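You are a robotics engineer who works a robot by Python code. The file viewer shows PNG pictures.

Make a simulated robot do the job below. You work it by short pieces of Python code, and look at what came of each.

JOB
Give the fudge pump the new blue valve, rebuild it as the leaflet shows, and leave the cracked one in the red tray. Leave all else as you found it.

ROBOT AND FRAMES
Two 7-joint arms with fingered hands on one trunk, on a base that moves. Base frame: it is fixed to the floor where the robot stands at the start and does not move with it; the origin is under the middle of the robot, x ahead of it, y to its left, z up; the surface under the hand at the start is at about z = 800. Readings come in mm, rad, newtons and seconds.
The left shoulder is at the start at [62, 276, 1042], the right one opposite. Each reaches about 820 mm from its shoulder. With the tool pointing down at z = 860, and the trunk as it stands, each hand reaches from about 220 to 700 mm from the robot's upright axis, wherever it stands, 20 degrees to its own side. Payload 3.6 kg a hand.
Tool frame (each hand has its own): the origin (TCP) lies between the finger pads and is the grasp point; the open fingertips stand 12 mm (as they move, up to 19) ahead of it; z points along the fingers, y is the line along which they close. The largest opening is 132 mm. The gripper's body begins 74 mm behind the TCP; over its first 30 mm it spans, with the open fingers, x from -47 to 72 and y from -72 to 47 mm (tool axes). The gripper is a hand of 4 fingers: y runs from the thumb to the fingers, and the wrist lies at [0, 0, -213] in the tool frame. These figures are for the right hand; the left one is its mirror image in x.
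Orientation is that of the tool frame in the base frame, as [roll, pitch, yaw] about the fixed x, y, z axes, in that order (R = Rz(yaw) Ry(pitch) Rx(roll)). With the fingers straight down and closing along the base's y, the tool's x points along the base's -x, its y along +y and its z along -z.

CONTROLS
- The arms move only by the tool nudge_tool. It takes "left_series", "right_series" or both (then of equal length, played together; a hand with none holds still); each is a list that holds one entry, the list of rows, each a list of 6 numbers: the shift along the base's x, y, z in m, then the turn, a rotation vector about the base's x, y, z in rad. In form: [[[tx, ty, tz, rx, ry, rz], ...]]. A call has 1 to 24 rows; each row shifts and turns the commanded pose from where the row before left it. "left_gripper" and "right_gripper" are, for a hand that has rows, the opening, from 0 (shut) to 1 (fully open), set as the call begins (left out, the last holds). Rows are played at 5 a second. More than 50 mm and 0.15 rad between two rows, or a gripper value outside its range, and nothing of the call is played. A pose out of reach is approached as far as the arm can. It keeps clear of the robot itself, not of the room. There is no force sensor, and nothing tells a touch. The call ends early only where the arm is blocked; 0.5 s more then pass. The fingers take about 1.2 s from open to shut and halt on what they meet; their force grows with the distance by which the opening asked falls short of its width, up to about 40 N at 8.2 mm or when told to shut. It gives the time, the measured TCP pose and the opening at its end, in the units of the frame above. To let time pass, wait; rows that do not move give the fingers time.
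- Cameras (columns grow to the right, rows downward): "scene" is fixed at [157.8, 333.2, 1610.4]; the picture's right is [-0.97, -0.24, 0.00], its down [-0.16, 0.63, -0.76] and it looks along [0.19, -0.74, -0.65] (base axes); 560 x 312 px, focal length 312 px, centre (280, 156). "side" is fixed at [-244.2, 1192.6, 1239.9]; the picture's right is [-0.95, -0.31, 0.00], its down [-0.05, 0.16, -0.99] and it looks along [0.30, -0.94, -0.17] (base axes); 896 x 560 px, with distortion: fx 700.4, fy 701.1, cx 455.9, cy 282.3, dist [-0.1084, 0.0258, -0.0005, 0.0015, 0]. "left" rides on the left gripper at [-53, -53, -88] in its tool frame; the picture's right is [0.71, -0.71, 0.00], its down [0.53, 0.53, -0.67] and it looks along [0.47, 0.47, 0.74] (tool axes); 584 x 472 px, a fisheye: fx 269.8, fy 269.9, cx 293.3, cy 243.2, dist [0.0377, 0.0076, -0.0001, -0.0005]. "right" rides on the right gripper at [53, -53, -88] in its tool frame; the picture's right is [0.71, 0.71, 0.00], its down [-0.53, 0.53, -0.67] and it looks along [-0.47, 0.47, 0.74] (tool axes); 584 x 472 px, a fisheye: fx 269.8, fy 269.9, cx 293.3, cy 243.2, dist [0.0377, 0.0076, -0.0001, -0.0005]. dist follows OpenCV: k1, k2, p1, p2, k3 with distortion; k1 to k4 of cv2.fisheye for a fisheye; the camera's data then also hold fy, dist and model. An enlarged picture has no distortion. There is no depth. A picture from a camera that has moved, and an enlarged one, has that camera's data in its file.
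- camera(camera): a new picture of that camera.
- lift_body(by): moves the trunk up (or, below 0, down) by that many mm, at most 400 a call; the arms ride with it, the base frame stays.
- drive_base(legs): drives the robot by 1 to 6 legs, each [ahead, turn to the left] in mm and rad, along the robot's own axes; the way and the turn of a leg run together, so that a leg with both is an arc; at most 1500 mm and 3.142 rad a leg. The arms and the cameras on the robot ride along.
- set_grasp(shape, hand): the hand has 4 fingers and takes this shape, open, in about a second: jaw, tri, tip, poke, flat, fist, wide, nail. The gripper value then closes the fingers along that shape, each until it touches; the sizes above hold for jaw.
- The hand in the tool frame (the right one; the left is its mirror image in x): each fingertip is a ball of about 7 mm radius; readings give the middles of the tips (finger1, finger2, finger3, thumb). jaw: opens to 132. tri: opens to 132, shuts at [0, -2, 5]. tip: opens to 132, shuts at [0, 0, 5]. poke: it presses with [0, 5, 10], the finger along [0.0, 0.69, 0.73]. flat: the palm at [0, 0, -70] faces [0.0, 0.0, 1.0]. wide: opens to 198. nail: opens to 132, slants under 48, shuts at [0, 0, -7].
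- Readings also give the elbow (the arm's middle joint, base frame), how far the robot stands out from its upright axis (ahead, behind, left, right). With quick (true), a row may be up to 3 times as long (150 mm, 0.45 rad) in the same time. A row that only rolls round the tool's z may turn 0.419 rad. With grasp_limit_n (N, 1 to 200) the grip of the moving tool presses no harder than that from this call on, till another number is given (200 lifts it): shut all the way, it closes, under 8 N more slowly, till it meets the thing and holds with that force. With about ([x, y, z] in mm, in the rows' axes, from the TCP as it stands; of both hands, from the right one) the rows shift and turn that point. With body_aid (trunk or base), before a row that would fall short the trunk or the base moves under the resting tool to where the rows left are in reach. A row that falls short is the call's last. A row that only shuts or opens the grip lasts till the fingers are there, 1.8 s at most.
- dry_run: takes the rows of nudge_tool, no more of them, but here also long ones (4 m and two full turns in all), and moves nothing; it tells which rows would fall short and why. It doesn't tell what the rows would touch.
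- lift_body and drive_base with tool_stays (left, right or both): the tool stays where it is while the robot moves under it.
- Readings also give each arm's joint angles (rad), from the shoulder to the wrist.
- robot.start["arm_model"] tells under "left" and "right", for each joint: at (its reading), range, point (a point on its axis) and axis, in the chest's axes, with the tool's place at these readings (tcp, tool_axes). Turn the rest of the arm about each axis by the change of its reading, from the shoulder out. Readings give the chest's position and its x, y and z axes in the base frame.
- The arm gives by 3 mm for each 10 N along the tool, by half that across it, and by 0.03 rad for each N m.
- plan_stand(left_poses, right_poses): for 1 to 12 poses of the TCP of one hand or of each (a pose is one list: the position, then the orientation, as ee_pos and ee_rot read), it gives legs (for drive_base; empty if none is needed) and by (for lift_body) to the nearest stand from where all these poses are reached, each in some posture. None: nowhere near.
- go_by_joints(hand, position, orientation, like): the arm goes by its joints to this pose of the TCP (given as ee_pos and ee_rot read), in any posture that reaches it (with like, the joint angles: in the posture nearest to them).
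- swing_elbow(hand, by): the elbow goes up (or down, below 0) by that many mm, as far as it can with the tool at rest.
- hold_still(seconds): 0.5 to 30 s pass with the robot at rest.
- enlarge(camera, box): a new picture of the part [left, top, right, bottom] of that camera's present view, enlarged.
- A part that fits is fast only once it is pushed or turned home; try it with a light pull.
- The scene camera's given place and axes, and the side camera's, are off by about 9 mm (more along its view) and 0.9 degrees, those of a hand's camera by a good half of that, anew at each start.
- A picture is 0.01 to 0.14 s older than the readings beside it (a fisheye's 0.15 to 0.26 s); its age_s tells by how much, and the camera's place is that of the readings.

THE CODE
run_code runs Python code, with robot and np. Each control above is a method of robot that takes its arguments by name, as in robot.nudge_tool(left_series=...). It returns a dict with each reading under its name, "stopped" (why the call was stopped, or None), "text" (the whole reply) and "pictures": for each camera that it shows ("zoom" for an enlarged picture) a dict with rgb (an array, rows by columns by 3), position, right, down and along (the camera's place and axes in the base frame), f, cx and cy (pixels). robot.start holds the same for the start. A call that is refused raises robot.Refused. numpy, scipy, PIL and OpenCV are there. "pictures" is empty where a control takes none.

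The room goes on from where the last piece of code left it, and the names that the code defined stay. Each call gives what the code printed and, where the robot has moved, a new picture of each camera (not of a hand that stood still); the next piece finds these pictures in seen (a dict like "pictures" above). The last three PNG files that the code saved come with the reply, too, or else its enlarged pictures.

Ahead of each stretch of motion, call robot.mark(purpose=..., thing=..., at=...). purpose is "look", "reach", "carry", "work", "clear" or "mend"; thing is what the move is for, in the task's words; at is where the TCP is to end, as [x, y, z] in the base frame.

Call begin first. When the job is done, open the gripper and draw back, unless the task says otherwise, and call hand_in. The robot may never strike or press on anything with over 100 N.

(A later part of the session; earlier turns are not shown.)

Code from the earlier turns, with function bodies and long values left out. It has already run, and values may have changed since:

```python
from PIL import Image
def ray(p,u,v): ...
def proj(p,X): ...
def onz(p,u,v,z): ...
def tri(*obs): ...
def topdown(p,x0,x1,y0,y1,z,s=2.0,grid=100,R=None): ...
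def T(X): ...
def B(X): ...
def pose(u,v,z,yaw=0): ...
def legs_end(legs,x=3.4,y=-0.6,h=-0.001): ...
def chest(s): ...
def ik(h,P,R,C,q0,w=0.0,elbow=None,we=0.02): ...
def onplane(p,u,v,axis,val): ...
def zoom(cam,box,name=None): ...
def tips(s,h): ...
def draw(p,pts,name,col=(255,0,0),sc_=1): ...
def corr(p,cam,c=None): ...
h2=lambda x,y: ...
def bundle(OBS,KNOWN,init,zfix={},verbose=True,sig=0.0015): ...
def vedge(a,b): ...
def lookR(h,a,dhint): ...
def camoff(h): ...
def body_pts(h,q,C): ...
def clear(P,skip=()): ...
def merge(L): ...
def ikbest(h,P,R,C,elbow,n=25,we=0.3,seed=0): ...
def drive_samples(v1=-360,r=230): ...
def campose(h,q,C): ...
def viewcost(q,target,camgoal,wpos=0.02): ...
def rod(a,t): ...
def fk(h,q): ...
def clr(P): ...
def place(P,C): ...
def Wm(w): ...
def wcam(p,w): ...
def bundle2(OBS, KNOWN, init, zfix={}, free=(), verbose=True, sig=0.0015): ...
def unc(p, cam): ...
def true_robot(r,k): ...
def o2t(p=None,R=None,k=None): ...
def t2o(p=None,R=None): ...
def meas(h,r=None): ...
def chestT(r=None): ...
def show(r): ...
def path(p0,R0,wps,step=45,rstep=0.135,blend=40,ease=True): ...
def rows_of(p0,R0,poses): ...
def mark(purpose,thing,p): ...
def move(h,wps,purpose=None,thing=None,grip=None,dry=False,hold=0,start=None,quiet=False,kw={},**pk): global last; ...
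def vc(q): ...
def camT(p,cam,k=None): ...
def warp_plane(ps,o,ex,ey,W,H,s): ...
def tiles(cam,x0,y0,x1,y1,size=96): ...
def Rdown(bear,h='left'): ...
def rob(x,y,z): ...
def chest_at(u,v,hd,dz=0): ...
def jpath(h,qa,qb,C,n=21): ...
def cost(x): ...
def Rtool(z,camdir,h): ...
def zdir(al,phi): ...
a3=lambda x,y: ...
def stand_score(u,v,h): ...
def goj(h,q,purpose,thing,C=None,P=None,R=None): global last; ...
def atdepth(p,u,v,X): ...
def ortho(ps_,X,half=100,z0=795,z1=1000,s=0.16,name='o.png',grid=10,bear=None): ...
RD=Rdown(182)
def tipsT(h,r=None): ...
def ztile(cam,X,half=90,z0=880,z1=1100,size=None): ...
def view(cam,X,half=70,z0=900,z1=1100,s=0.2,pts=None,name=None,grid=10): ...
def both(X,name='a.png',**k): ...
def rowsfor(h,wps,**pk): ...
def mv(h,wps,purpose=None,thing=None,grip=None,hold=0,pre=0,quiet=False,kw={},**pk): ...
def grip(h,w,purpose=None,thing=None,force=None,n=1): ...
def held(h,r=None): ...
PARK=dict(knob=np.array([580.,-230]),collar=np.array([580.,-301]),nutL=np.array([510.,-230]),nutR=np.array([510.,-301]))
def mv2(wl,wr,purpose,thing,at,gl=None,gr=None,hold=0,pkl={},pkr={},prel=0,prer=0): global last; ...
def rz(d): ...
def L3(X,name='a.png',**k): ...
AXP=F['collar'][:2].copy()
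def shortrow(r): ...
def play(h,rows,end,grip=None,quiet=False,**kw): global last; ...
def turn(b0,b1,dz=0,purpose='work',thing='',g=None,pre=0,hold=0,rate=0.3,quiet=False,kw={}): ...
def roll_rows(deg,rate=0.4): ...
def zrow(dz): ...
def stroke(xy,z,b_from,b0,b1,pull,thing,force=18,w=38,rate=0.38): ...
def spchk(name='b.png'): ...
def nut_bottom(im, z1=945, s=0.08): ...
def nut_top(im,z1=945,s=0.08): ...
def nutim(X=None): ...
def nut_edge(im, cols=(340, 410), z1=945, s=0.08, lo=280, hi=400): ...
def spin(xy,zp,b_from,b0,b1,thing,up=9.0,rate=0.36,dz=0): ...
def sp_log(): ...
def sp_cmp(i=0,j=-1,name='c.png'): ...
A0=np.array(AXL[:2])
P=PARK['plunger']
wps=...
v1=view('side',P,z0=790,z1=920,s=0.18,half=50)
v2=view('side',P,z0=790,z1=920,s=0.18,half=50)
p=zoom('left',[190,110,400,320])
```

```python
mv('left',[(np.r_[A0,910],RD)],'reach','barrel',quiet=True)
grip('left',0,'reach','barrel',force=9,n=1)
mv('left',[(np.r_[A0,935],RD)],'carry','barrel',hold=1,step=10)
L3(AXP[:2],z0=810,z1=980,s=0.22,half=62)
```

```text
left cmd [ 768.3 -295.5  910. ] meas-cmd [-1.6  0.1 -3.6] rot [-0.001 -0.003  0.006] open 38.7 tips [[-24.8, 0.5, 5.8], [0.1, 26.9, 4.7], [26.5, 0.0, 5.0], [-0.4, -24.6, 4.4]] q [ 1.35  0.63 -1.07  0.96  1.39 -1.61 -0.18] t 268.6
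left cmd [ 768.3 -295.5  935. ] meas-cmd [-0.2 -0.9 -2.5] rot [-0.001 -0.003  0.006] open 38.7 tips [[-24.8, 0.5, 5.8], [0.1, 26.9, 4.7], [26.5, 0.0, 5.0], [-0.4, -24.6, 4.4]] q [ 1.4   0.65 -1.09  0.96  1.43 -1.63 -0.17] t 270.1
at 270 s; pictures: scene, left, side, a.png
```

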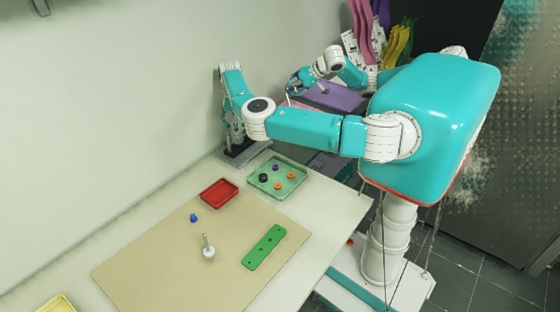

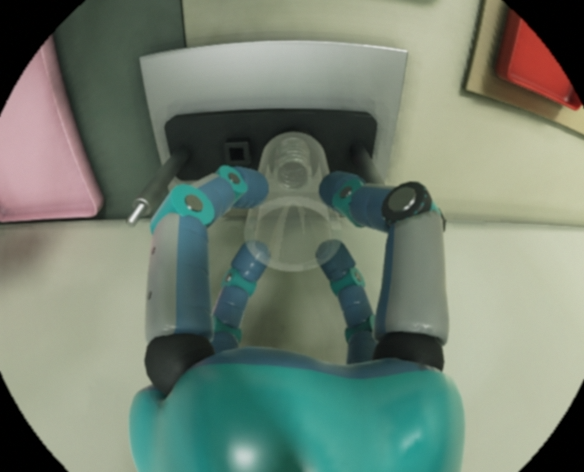

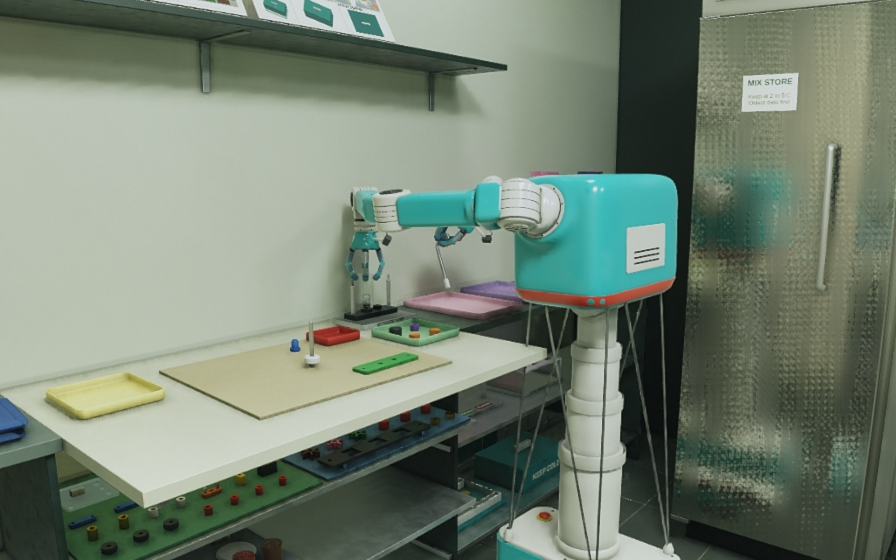

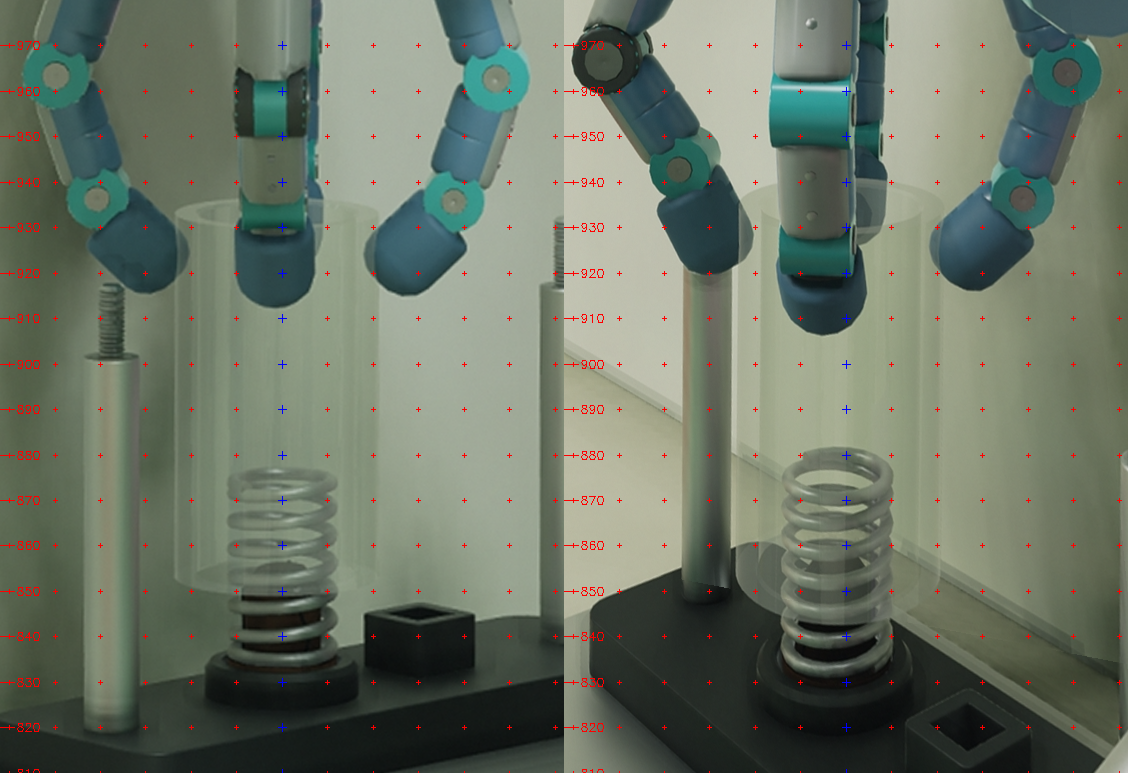

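```python
P=PARK['barrel']
wps=[(np.r_[A0,975],RD),(np.r_[A0,1015],RD),(np.r_[690,-250,1015],RD),(np.r_[P+[25,-30],950],RD),(np.r_[P,920],RD),(np.r_[P,891],RD)]
mv('left',wps,'carry','barrel',hold=1)
view('side',P,z0=790,z1=910,s=0.14,half=50,name='a.png')
L3(AXP[:2],z0=810,z1=890,s=0.1,half=35,name='b.png')
```

```text
left cmd [490.  -5. 891.] meas-cmd [ 0.9 -1.  -2.5] rot [-0.001 -0.003  0.004] open 38.7 tips [[-24.8, 0.5, 5.8], [0.1, 26.9, 4.7], [26.5, 0.0, 5.0], [-0.4, -24.6, 4.4]] q [ 0.62  1.87 -0.95  1.97  1.72 -1.12 -0.42] t 274.1
at 274 s; pictures: scene, left, side, a.png, b.png
```

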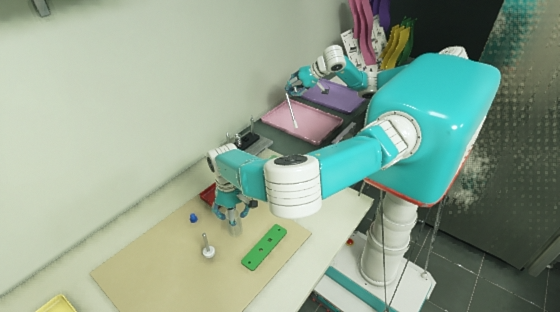

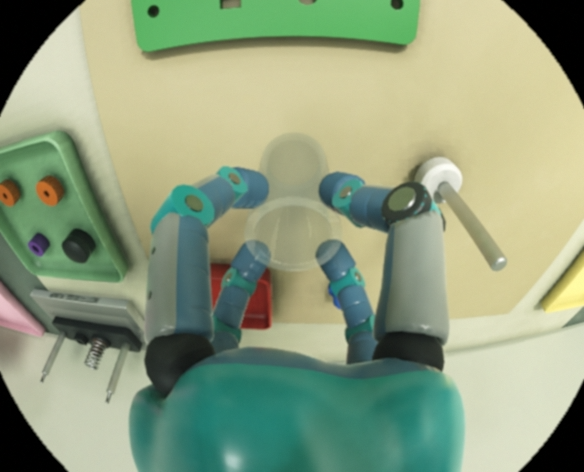

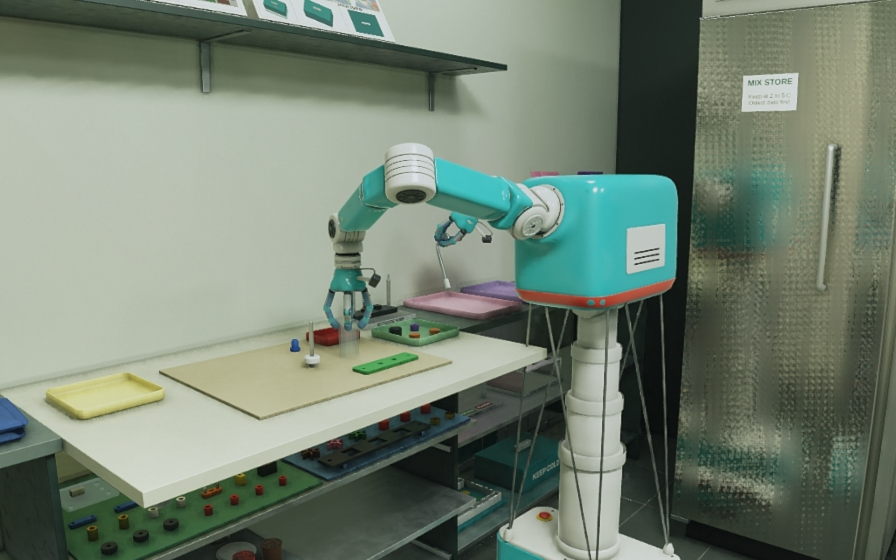

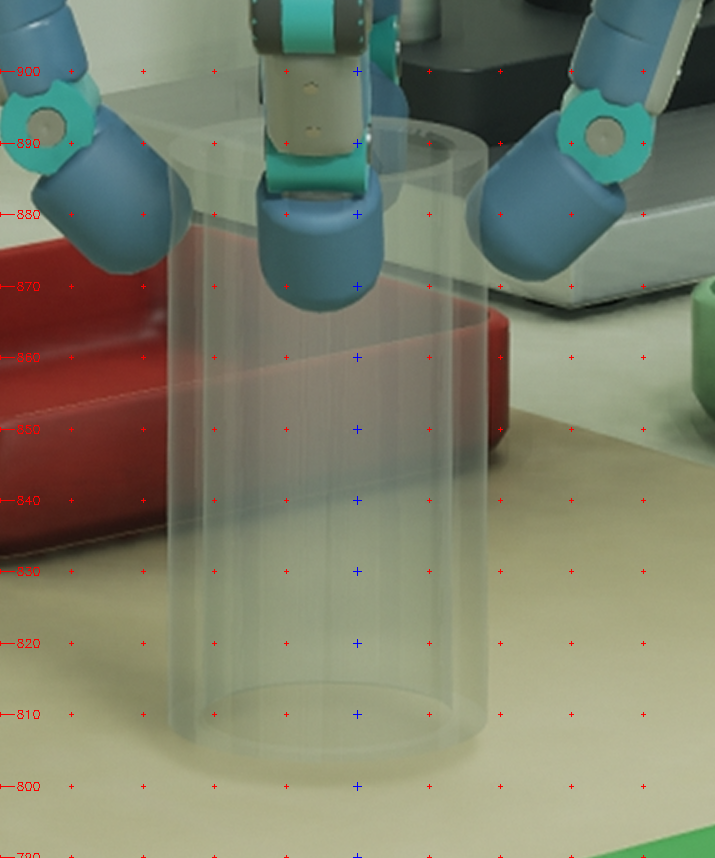

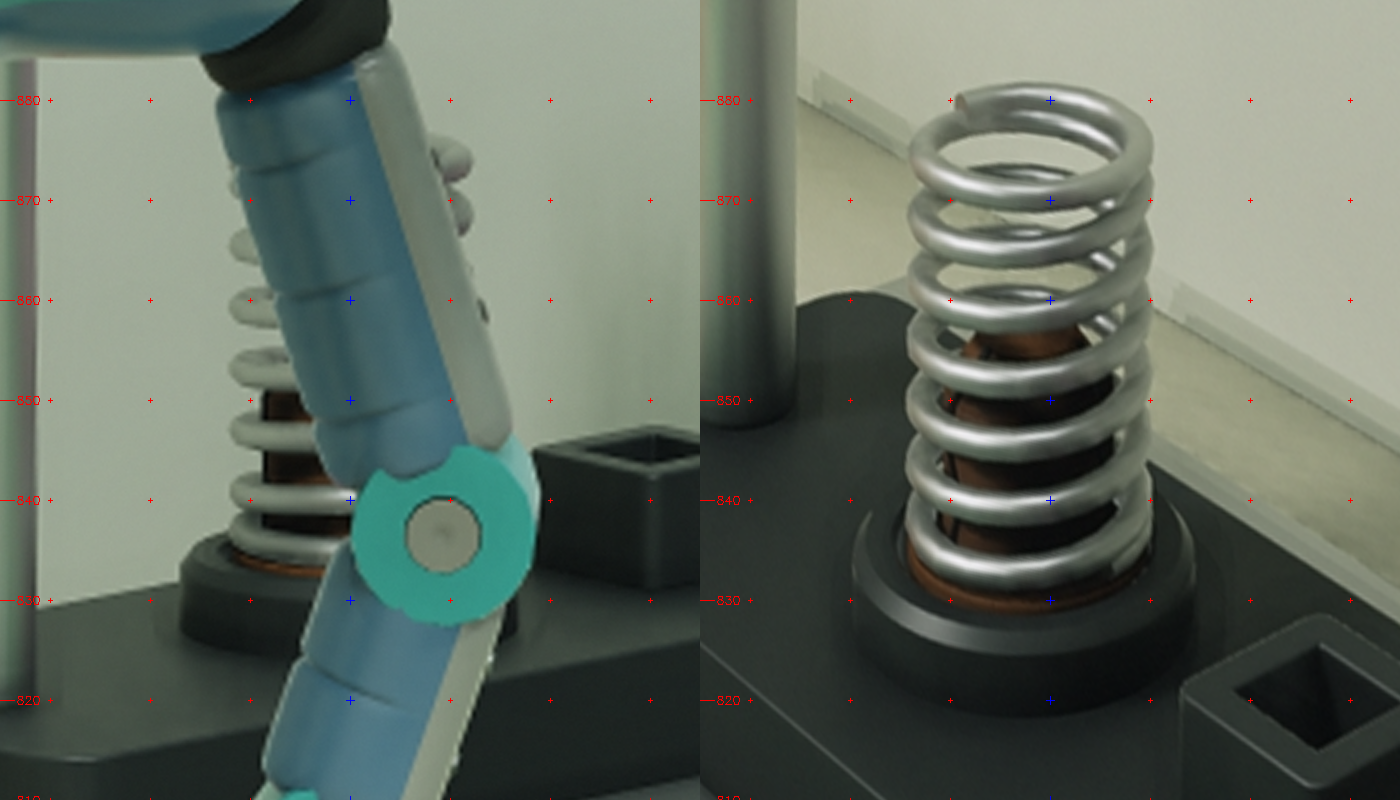

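```python
mv('left',[(np.r_[P,886.8],RD)],'carry','barrel',hold=1)
grip('left',58,'clear','barrel',n=1)
v1=view('side',P,z0=790,z1=910,s=0.2,half=50,name='b.png')
mv('left',[(np.r_[P,918],RD)],'clear','barrel',quiet=True)
mv('left',[(np.r_[P+[10,-12],945],RD),(np.r_[700,-275,975],RD),(np.r_[A0,965],RD),(np.r_[A0,900],RD)],'reach','spring',grip=44,hold=1)
L3(AXP[:2],z0=840,z1=980,s=0.2,half=65)
p=zoom('left',[190,110,400,320]); Image.fromarray(p['rgb']).save('c.png')
```

```text
left cmd [490.   -5.  886.8] meas-cmd [ 0.1  0.2 -0.7] rot [-0.002 -0.003  0.006] open 38.7 tips [[-24.8, 0.5, 5.8], [0.1, 26.9, 4.7], [26.5, 0.0, 5.0], [-0.4, -24.6, 4.4]] q [ 0.61  1.87 -0.95  1.97  1.72 -1.12 -0.42] t 275.0
left cmd [490.   -5.  886.8] meas-cmd [ 0.   0.3 -0.3] rot [ 0.    -0.004  0.006] open 57.6 tips [[-36.0, 0.6, 5.1], [0.3, 35.7, 5.5], [35.9, -0.2, 4.2], [0.0, -35.4, 4.6]] q [ 0.61  1.87 -0.95  1.97  1.72 -1.12 -0.42] t 276.5
left cmd [ 768.3 -295.5  900. ] meas-cmd [ 1.5  2.2 -1.2] rot [ 0.    -0.004  0.006] open 42.8 tips [[-28.9, -0.1, 5.1], [-0.4, 27.3, 4.9], [29.1, 0.1, 5.5], [0.3, -27.1, 5.8]] q [ 1.33  0.61 -1.04  0.92  1.35 -1.6  -0.2 ] t 280.3
at 280 s; pictures: scene, left, side, b.png, a.png, c.png
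```

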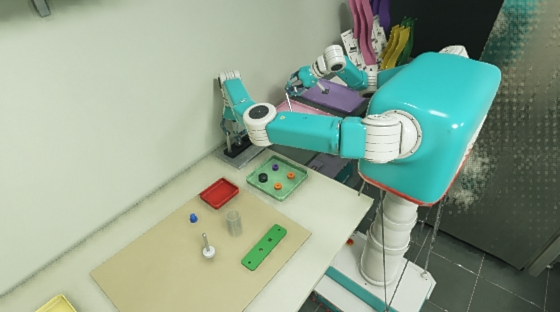

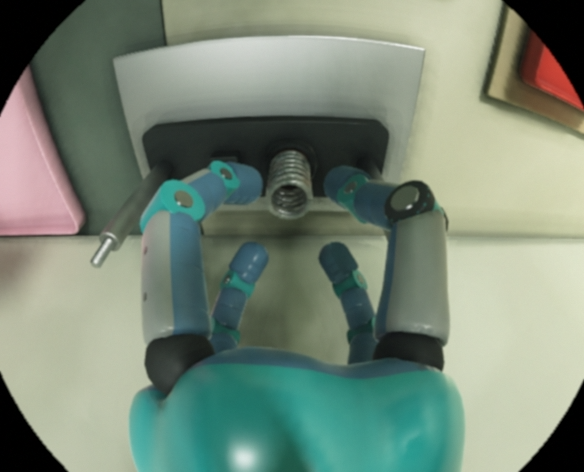

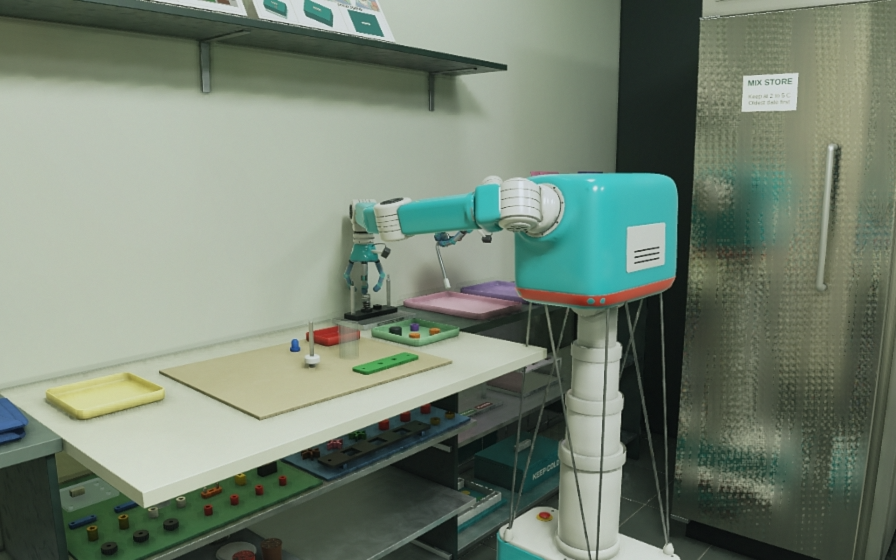

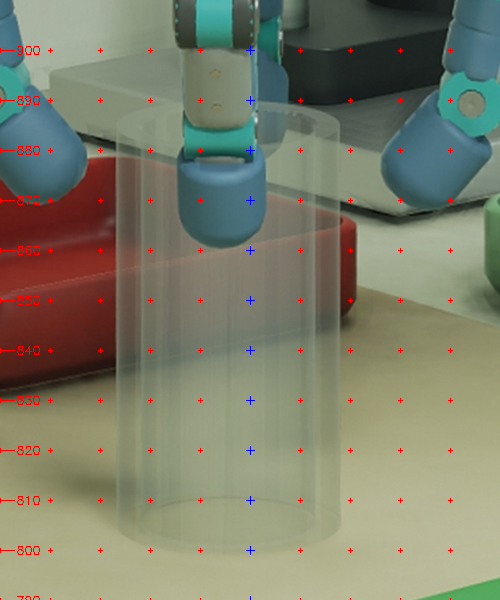

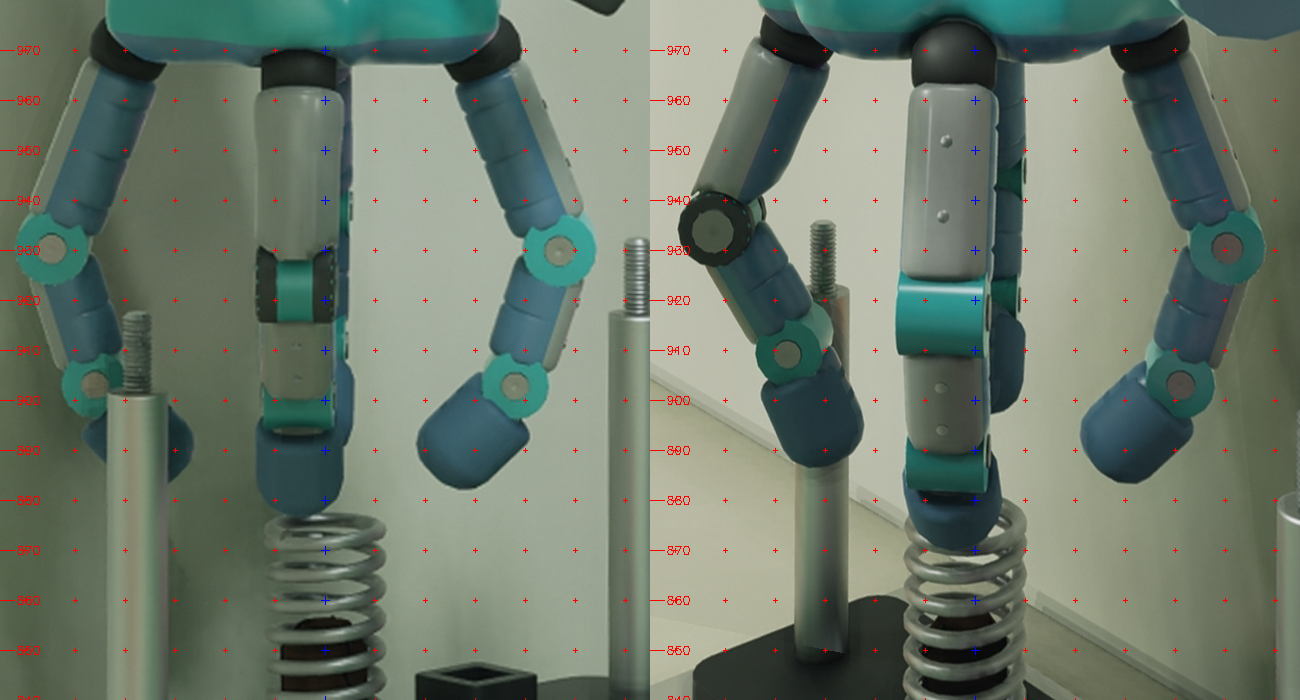

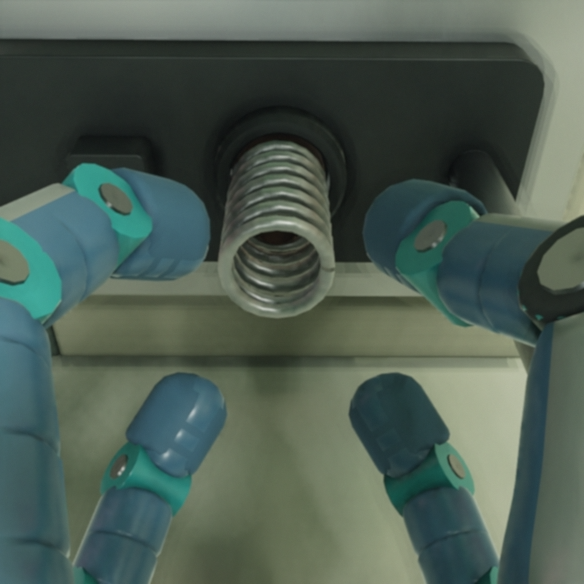

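```python
SEX=np.array([-0.654,-0.756]); REX=np.array([0.79,-0.61])
def off(ds,dr): return np.linalg.solve(np.array([SEX,REX]),[ds,dr])
A1=A0+[-2.0,-1.5]
mv('left',[(np.r_[A1,878],RD)],'reach','spring',hold=1)
L3(AXP[:2],z0=820,z1=940,s=0.18,half=55)
p=zoom('left',[190,110,400,320]); Image.fromarray(p['rgb']).save('c.png')
```

```text
left cmd [ 766.3 -297.   878. ] meas-cmd [ 1.8  0.9 -0.9] rot [-0.001 -0.003  0.004] open 42.8 tips [[-28.9, -0.1, 5.1], [-0.4, 27.3, 4.9], [29.1, 0.1, 5.5], [0.3, -27.1, 5.8]] q [ 1.31  0.61 -1.09  0.93  1.37 -1.55 -0.19] t 281.2
at 281 s; pictures: scene, left, side, a.png, c.png
```

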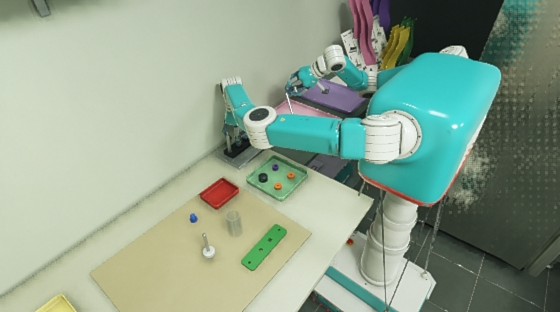

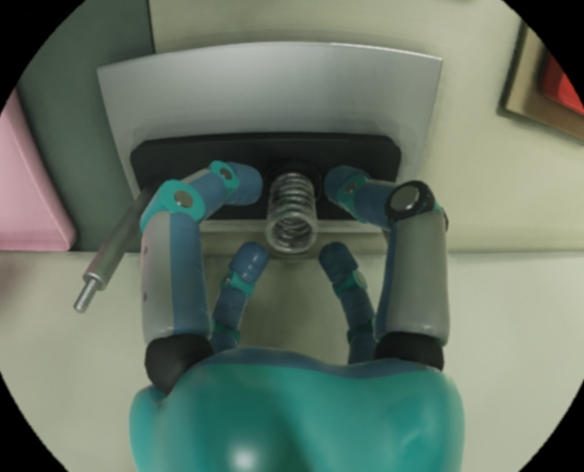

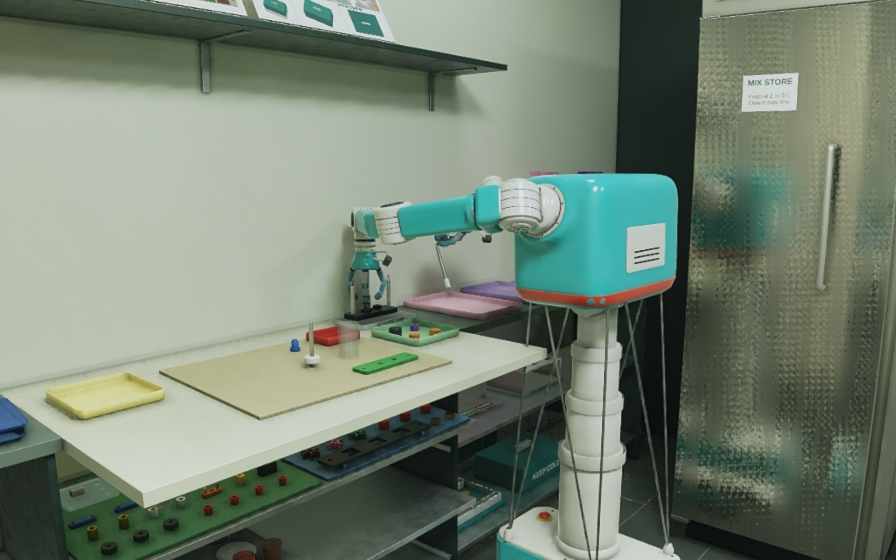

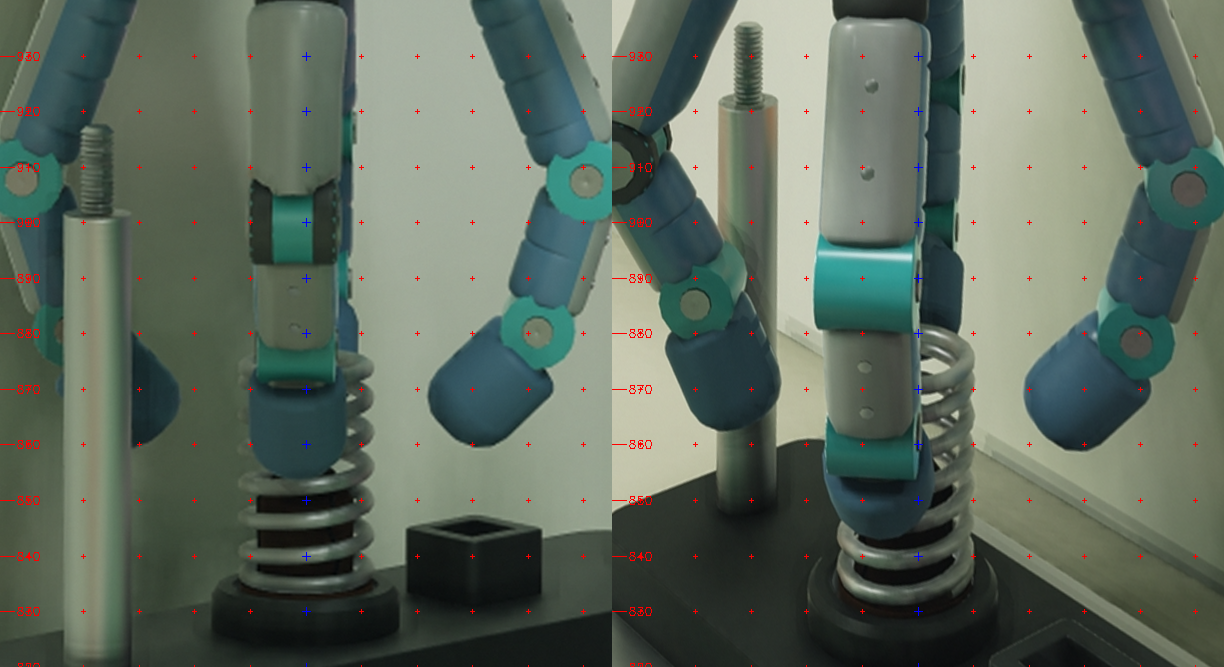

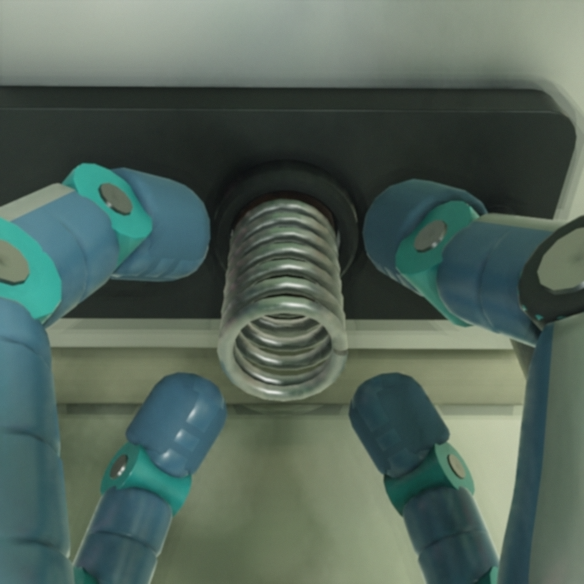

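```python
grip('left',0,'reach','spring',force=8,n=1)
mv('left',[(np.r_[A1+[0.7,0.5],908],RD)],'carry','spring',hold=1,step=10)
L3(AXP[:2],z0=820,z1=940,s=0.18,half=55)
p=zoom('left',[190,110,400,320]); Image.fromarray(p['rgb']).save('c.png')
```

```text
left cmd [ 766.3 -297.   878. ] meas-cmd [ 2.   1.1 -0.6] rot [-0.001 -0.003  0.006] open 19.1 tips [[-19.2, -0.2, 5.2], [0.2, 18.7, 5.7], [15.9, -0.3, 5.5], [-0.6, -14.5, 5.3]] q [ 1.32  0.61 -1.09  0.93  1.37 -1.55 -0.19] t 282.7
left cmd [ 767.  -296.5  908. ] meas-cmd [ 2.8  0.3 -2.2] rot [-0.001 -0.003  0.006] open 18.6 tips [[-19.2, -0.2, 5.2], [-0.1, 18.0, 5.9], [14.4, -0.1, 5.7], [0.0, -14.1, 4.4]] q [ 1.35  0.62 -1.07  0.94  1.39 -1.6  -0.18] t 284.4
at 284 s; pictures: scene, left, side, a.png, c.png
```

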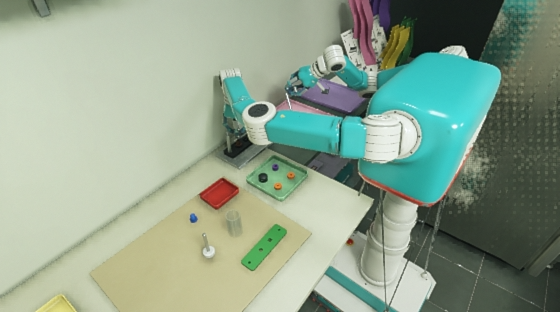

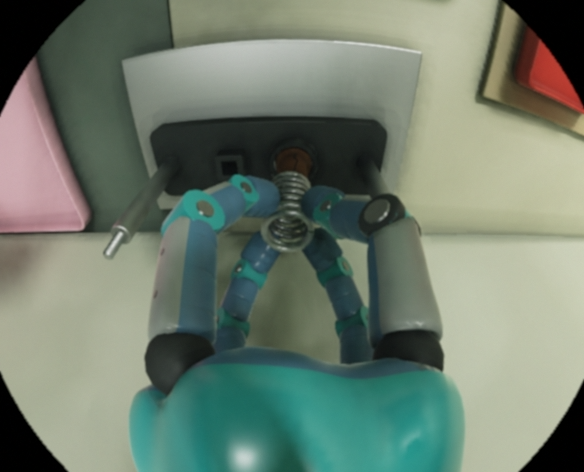

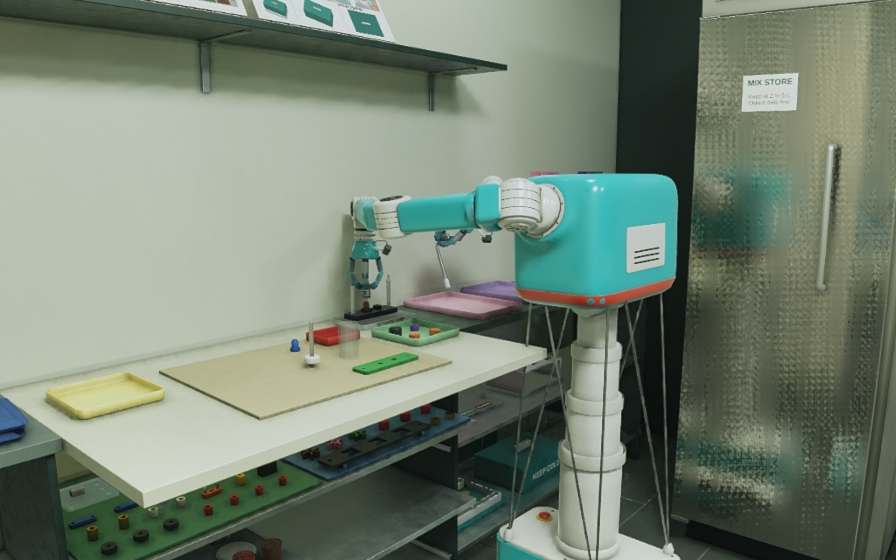

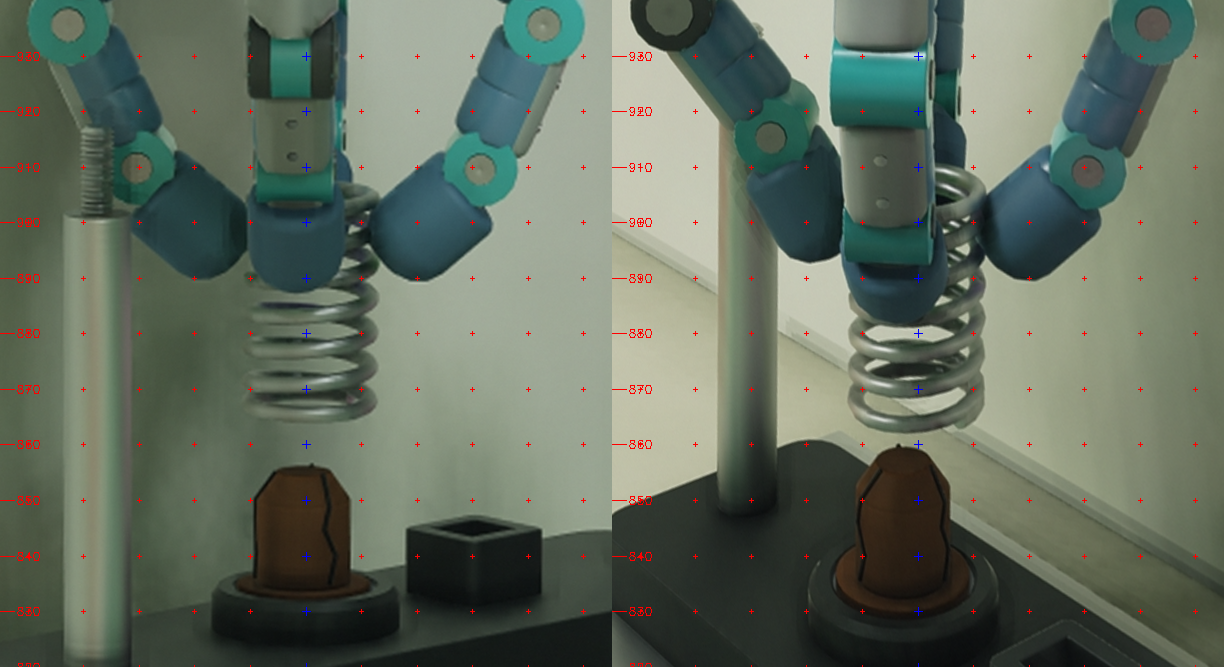

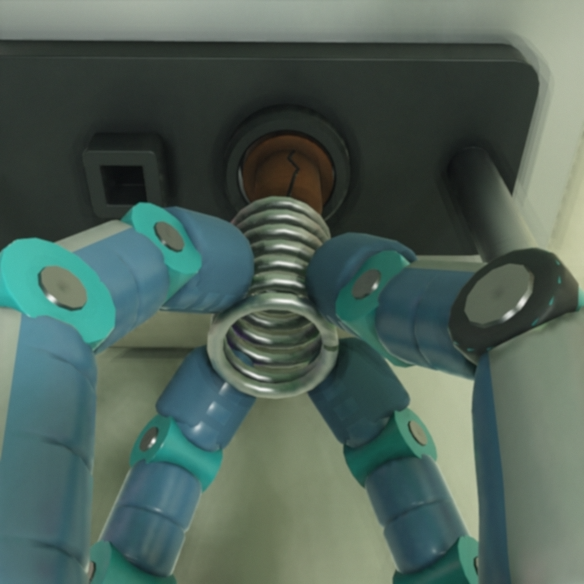

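```python
P=PARK['spring']
wps=[(np.r_[A1+[0,0.5],935],RD),(np.r_[A1+[-5,0.5],962],RD),(np.r_[680,-275,955],RD),(np.r_[P+[20,-25],905],RD),(np.r_[P,880],RD),(np.r_[P,851],RD)]
mv('left',wps,'carry','spring',hold=1)
view('side',P,z0=790,z1=880,s=0.12,half=50,name='a.png')
L3(AXP[:2],z0=810,z1=870,s=0.08,half=28,name='b.png')
```

```text
left cmd [490. -95. 851.] meas-cmd [-0.6 -1.6 -2.9] rot [-0.001 -0.003  0.006] open 17.3 tips [[-19.2, -0.2, 5.2], [-0.1, 18.0, 5.9], [14.0, 0.3, 4.6], [0.0, -14.1, 4.4]] q [ 0.61  1.66 -0.93  2.16  1.47 -1.19 -0.03] t 287.3
at 287 s; pictures: scene, left, side, a.png, b.png
```

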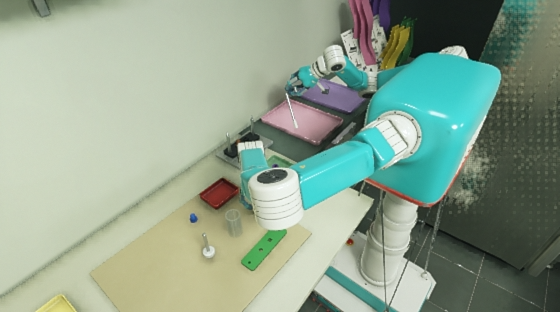

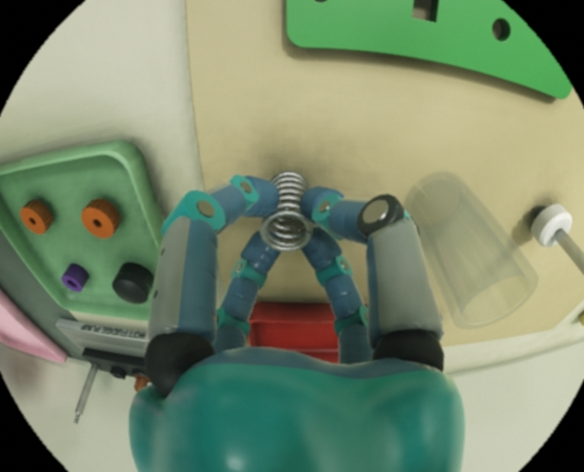

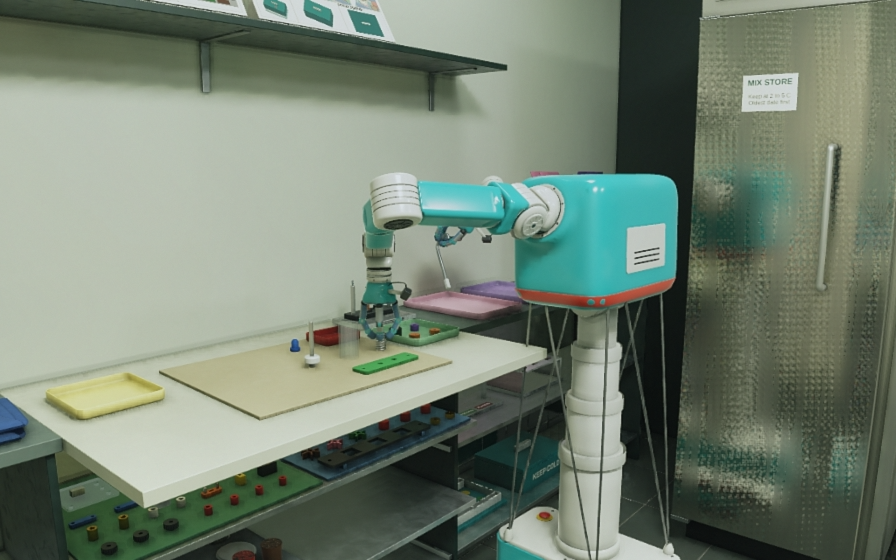

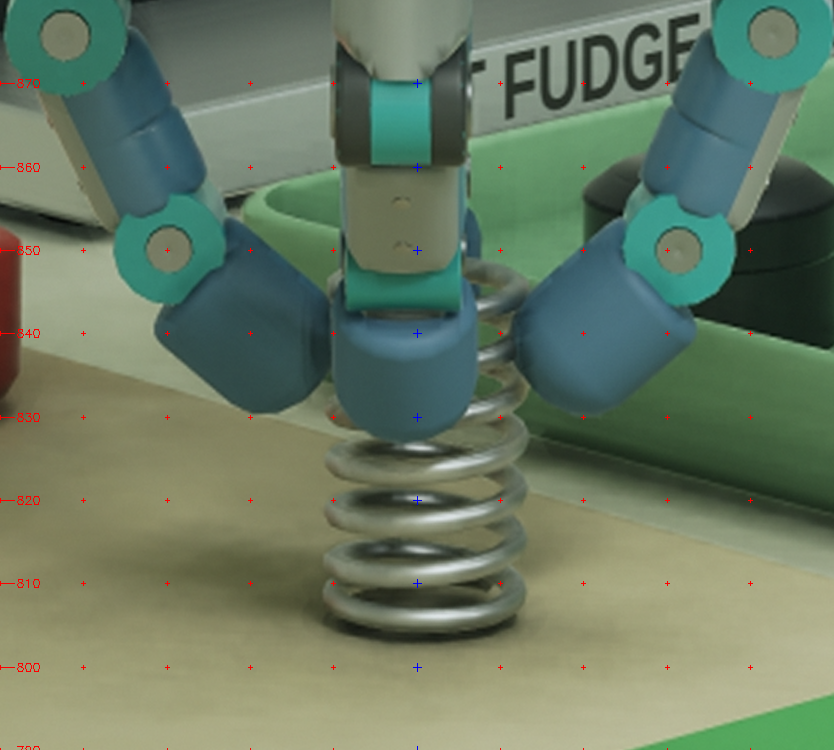

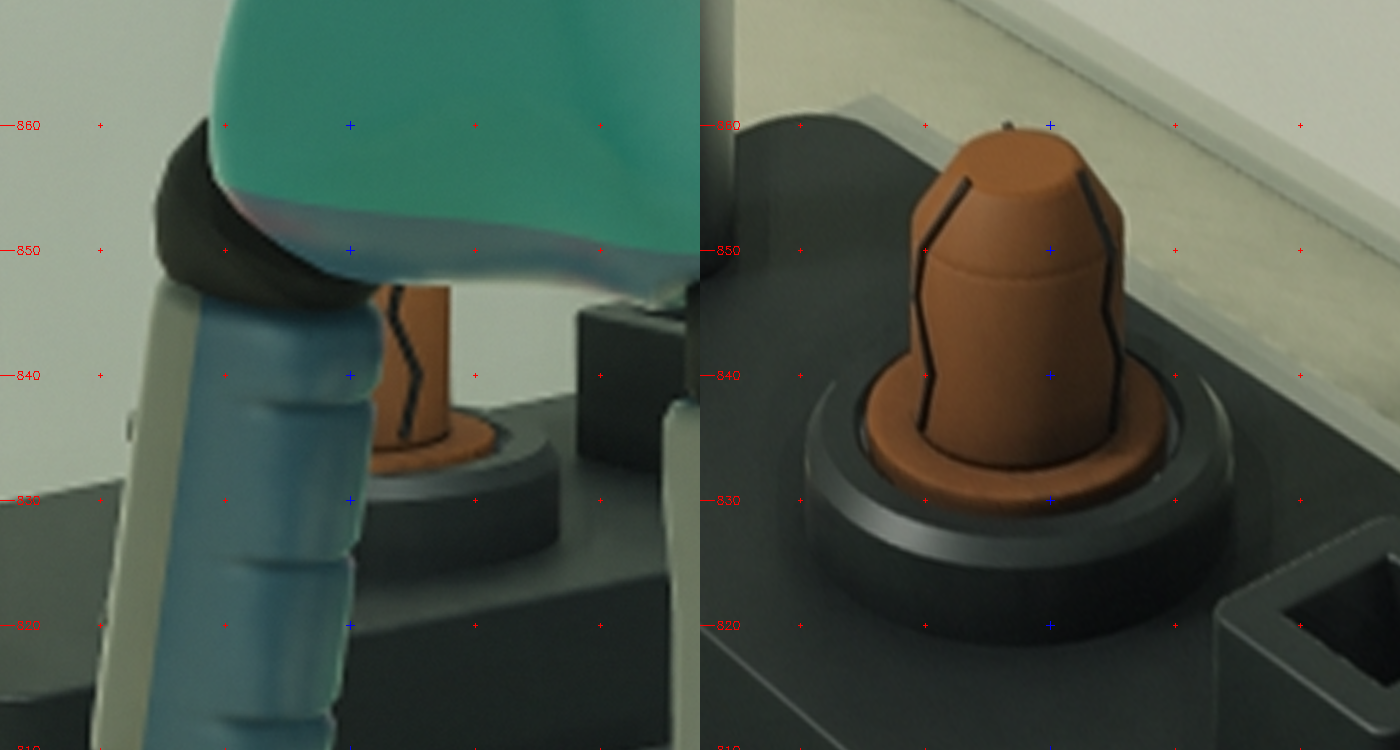

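```python
mv('left',[(np.r_[P,849],RD)],'carry','spring',hold=1)
grip('left',38,'clear','spring',n=1)
v1=view('side',P,z0=790,z1=880,s=0.2,half=50,name='b.png')
mv('left',[(np.r_[P,878],RD)],'clear','spring',quiet=True)
mv('left',[(np.r_[P+[15,-18],915],RD),(np.r_[690,-285,965],RD),(np.r_[A1,960],RD),(np.r_[A1,878],RD)],'reach','cracked valve',hold=1)
L3(AXP[:2],z0=820,z1=960,s=0.2,half=65)
p=zoom('left',[190,110,400,320]); Image.fromarray(p['rgb']).save('c.png')
```

```text
left cmd [490. -95. 849.] meas-cmd [ 0.7 -1.6 -1.3] rot [-0.002 -0.003  0.006] open 17.7 tips [[-19.2, -0.2, 5.2], [-0.1, 18.0, 5.9], [14.0, 0.3, 4.6], [0.0, -14.1, 4.4]] q [ 0.61  1.66 -0.93  2.15  1.47 -1.19 -0.03] t 288.2
left cmd [490. -95. 849.] meas-cmd [ 0.6 -1.6 -1.6] rot [-0.001 -0.003  0.006] open 37.6 tips [[-25.8, 0.1, 5.1], [0.5, 26.5, 5.6], [25.9, 1.0, 5.4], [0.1, -25.9, 4.9]] q [ 0.61  1.66 -0.93  2.15  1.46 -1.19 -0.03] t 289.7
left cmd [ 766.3 -297.   878. ] meas-cmd [ 2.5 -0.3 -1.5] rot [ 0.    -0.004  0.004] open 37.6 tips [[-25.8, 0.1, 5.1], [0.5, 26.5, 5.6], [25.9, 1.0, 5.4], [0.1, -25.9, 4.9]] q [ 1.32  0.6  -1.08  0.92  1.36 -1.55 -0.2 ] t 293.5
at 294 s; pictures: scene, left, side, b.png, a.png, c.png
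```

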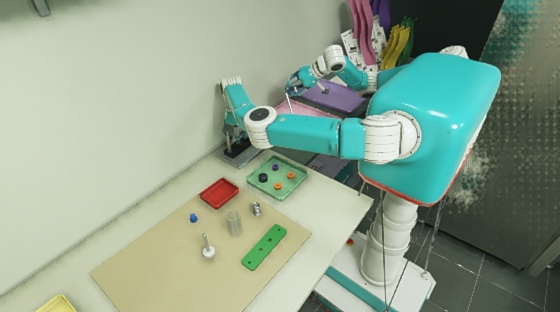

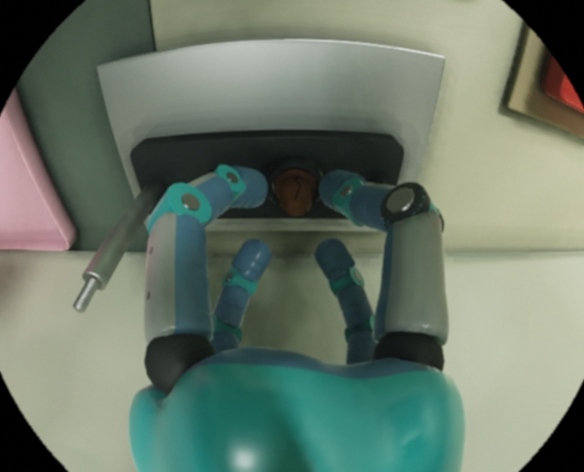

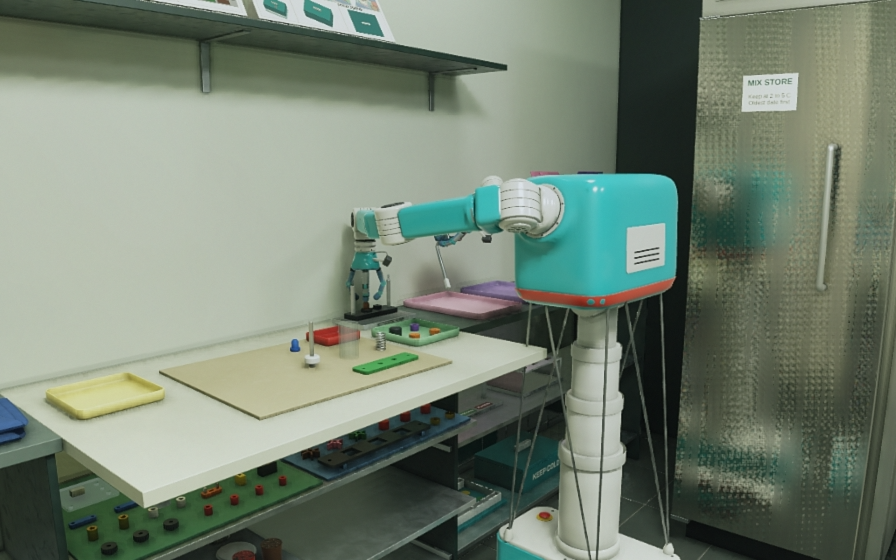

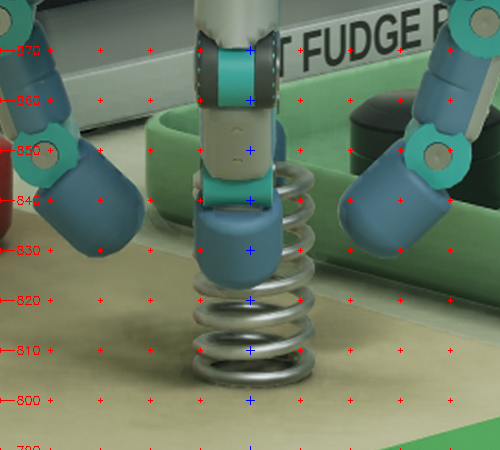

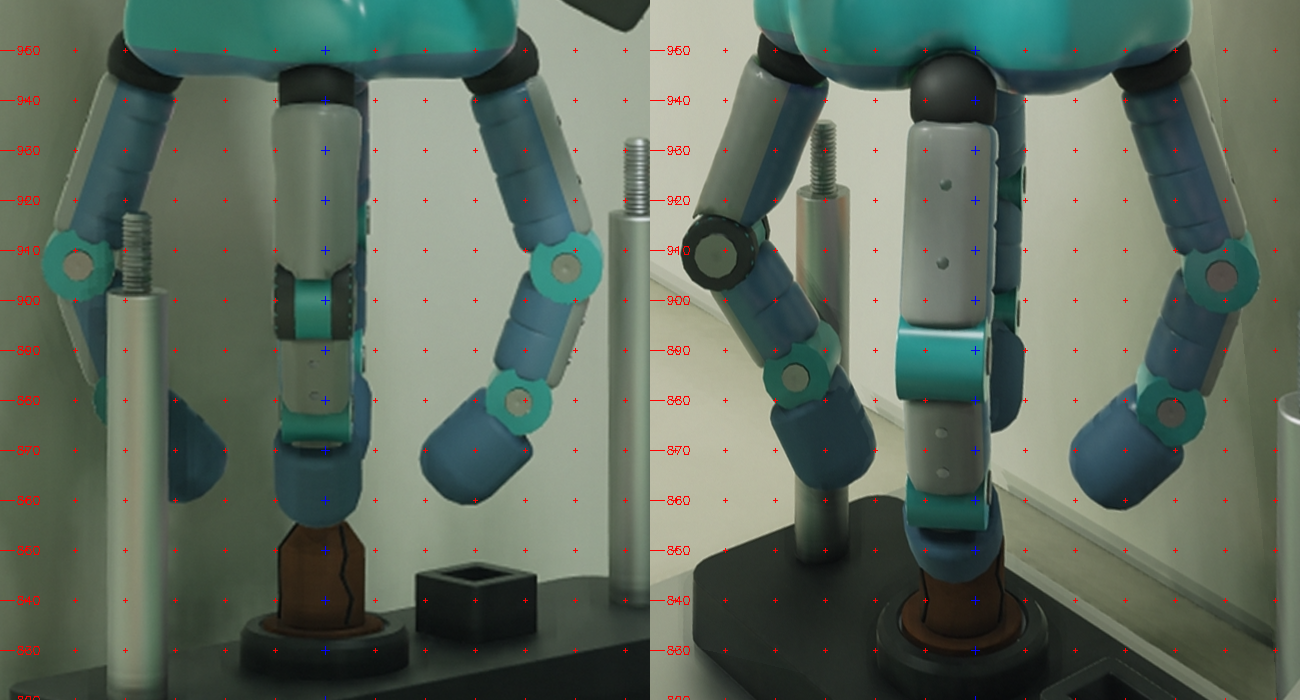

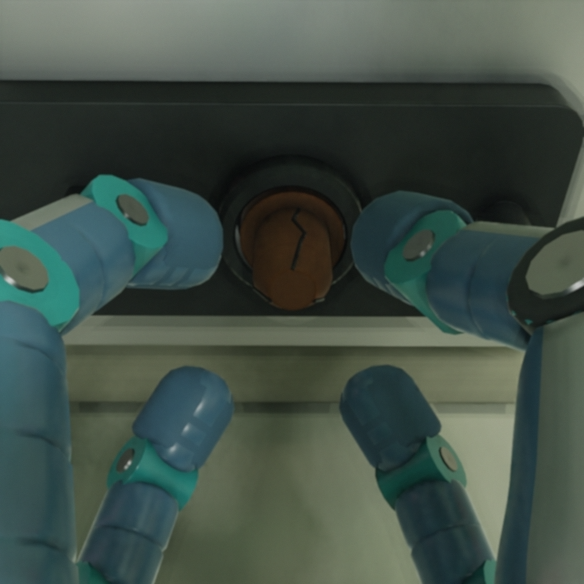

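```python
A2=A1+[-0.8,1.2]
mv('left',[(np.r_[A2,856.5],RD)],'reach','cracked valve',hold=1)
L3(AXP[:2],z0=820,z1=940,s=0.18,half=55,name='b.png')
grip('left',0,'reach','cracked valve',force=8,n=1)
mv('left',[(np.r_[A2,872],RD)],'carry','cracked valve',hold=1,step=8)
L3(AXP[:2],z0=815,z1=885,s=0.1,half=35)
p=zoom('left',[190,110,400,320]); Image.fromarray(p['rgb']).save('c.png')
```

```text
left cmd [ 765.5 -295.8  856.5] meas-cmd [ 1.2 -0.  -2.5] rot [-0.001 -0.003  0.004] open 37.6 tips [[-25.8, 0.1, 5.1], [0.5, 26.5, 5.6], [25.9, 1.0, 5.4], [0.1, -25.9, 4.9]] q [ 1.28  0.59 -1.09  0.91  1.35 -1.52 -0.2 ] t 294.4
left cmd [ 765.5 -295.8  856.5] meas-cmd [ 1.4  0.2 -2.3] rot [-0.001 -0.003  0.006] open 12.6 tips [[-13.3, -0.6, 4.4], [0.3, 14.3, 5.1], [13.2, -0.1, 4.8], [0.4, -12.1, 4.8]] q [ 1.28  0.59 -1.09  0.91  1.35 -1.52 -0.2 ] t 295.9
left cmd [ 765.5 -295.8  872. ] meas-cmd [ 1.9  1.4 -1.3] rot [-0.001 -0.003  0.006] open 11.4 tips [[-12.2, -0.2, 5.3], [0.3, 14.3, 5.1], [13.2, -0.1, 4.8], [0.3, -10.5, 4.7]] q [ 1.3   0.6  -1.08  0.92  1.35 -1.55 -0.2 ] t 297.0
at 297 s; pictures: scene, left, side, b.png, a.png, c.png
```

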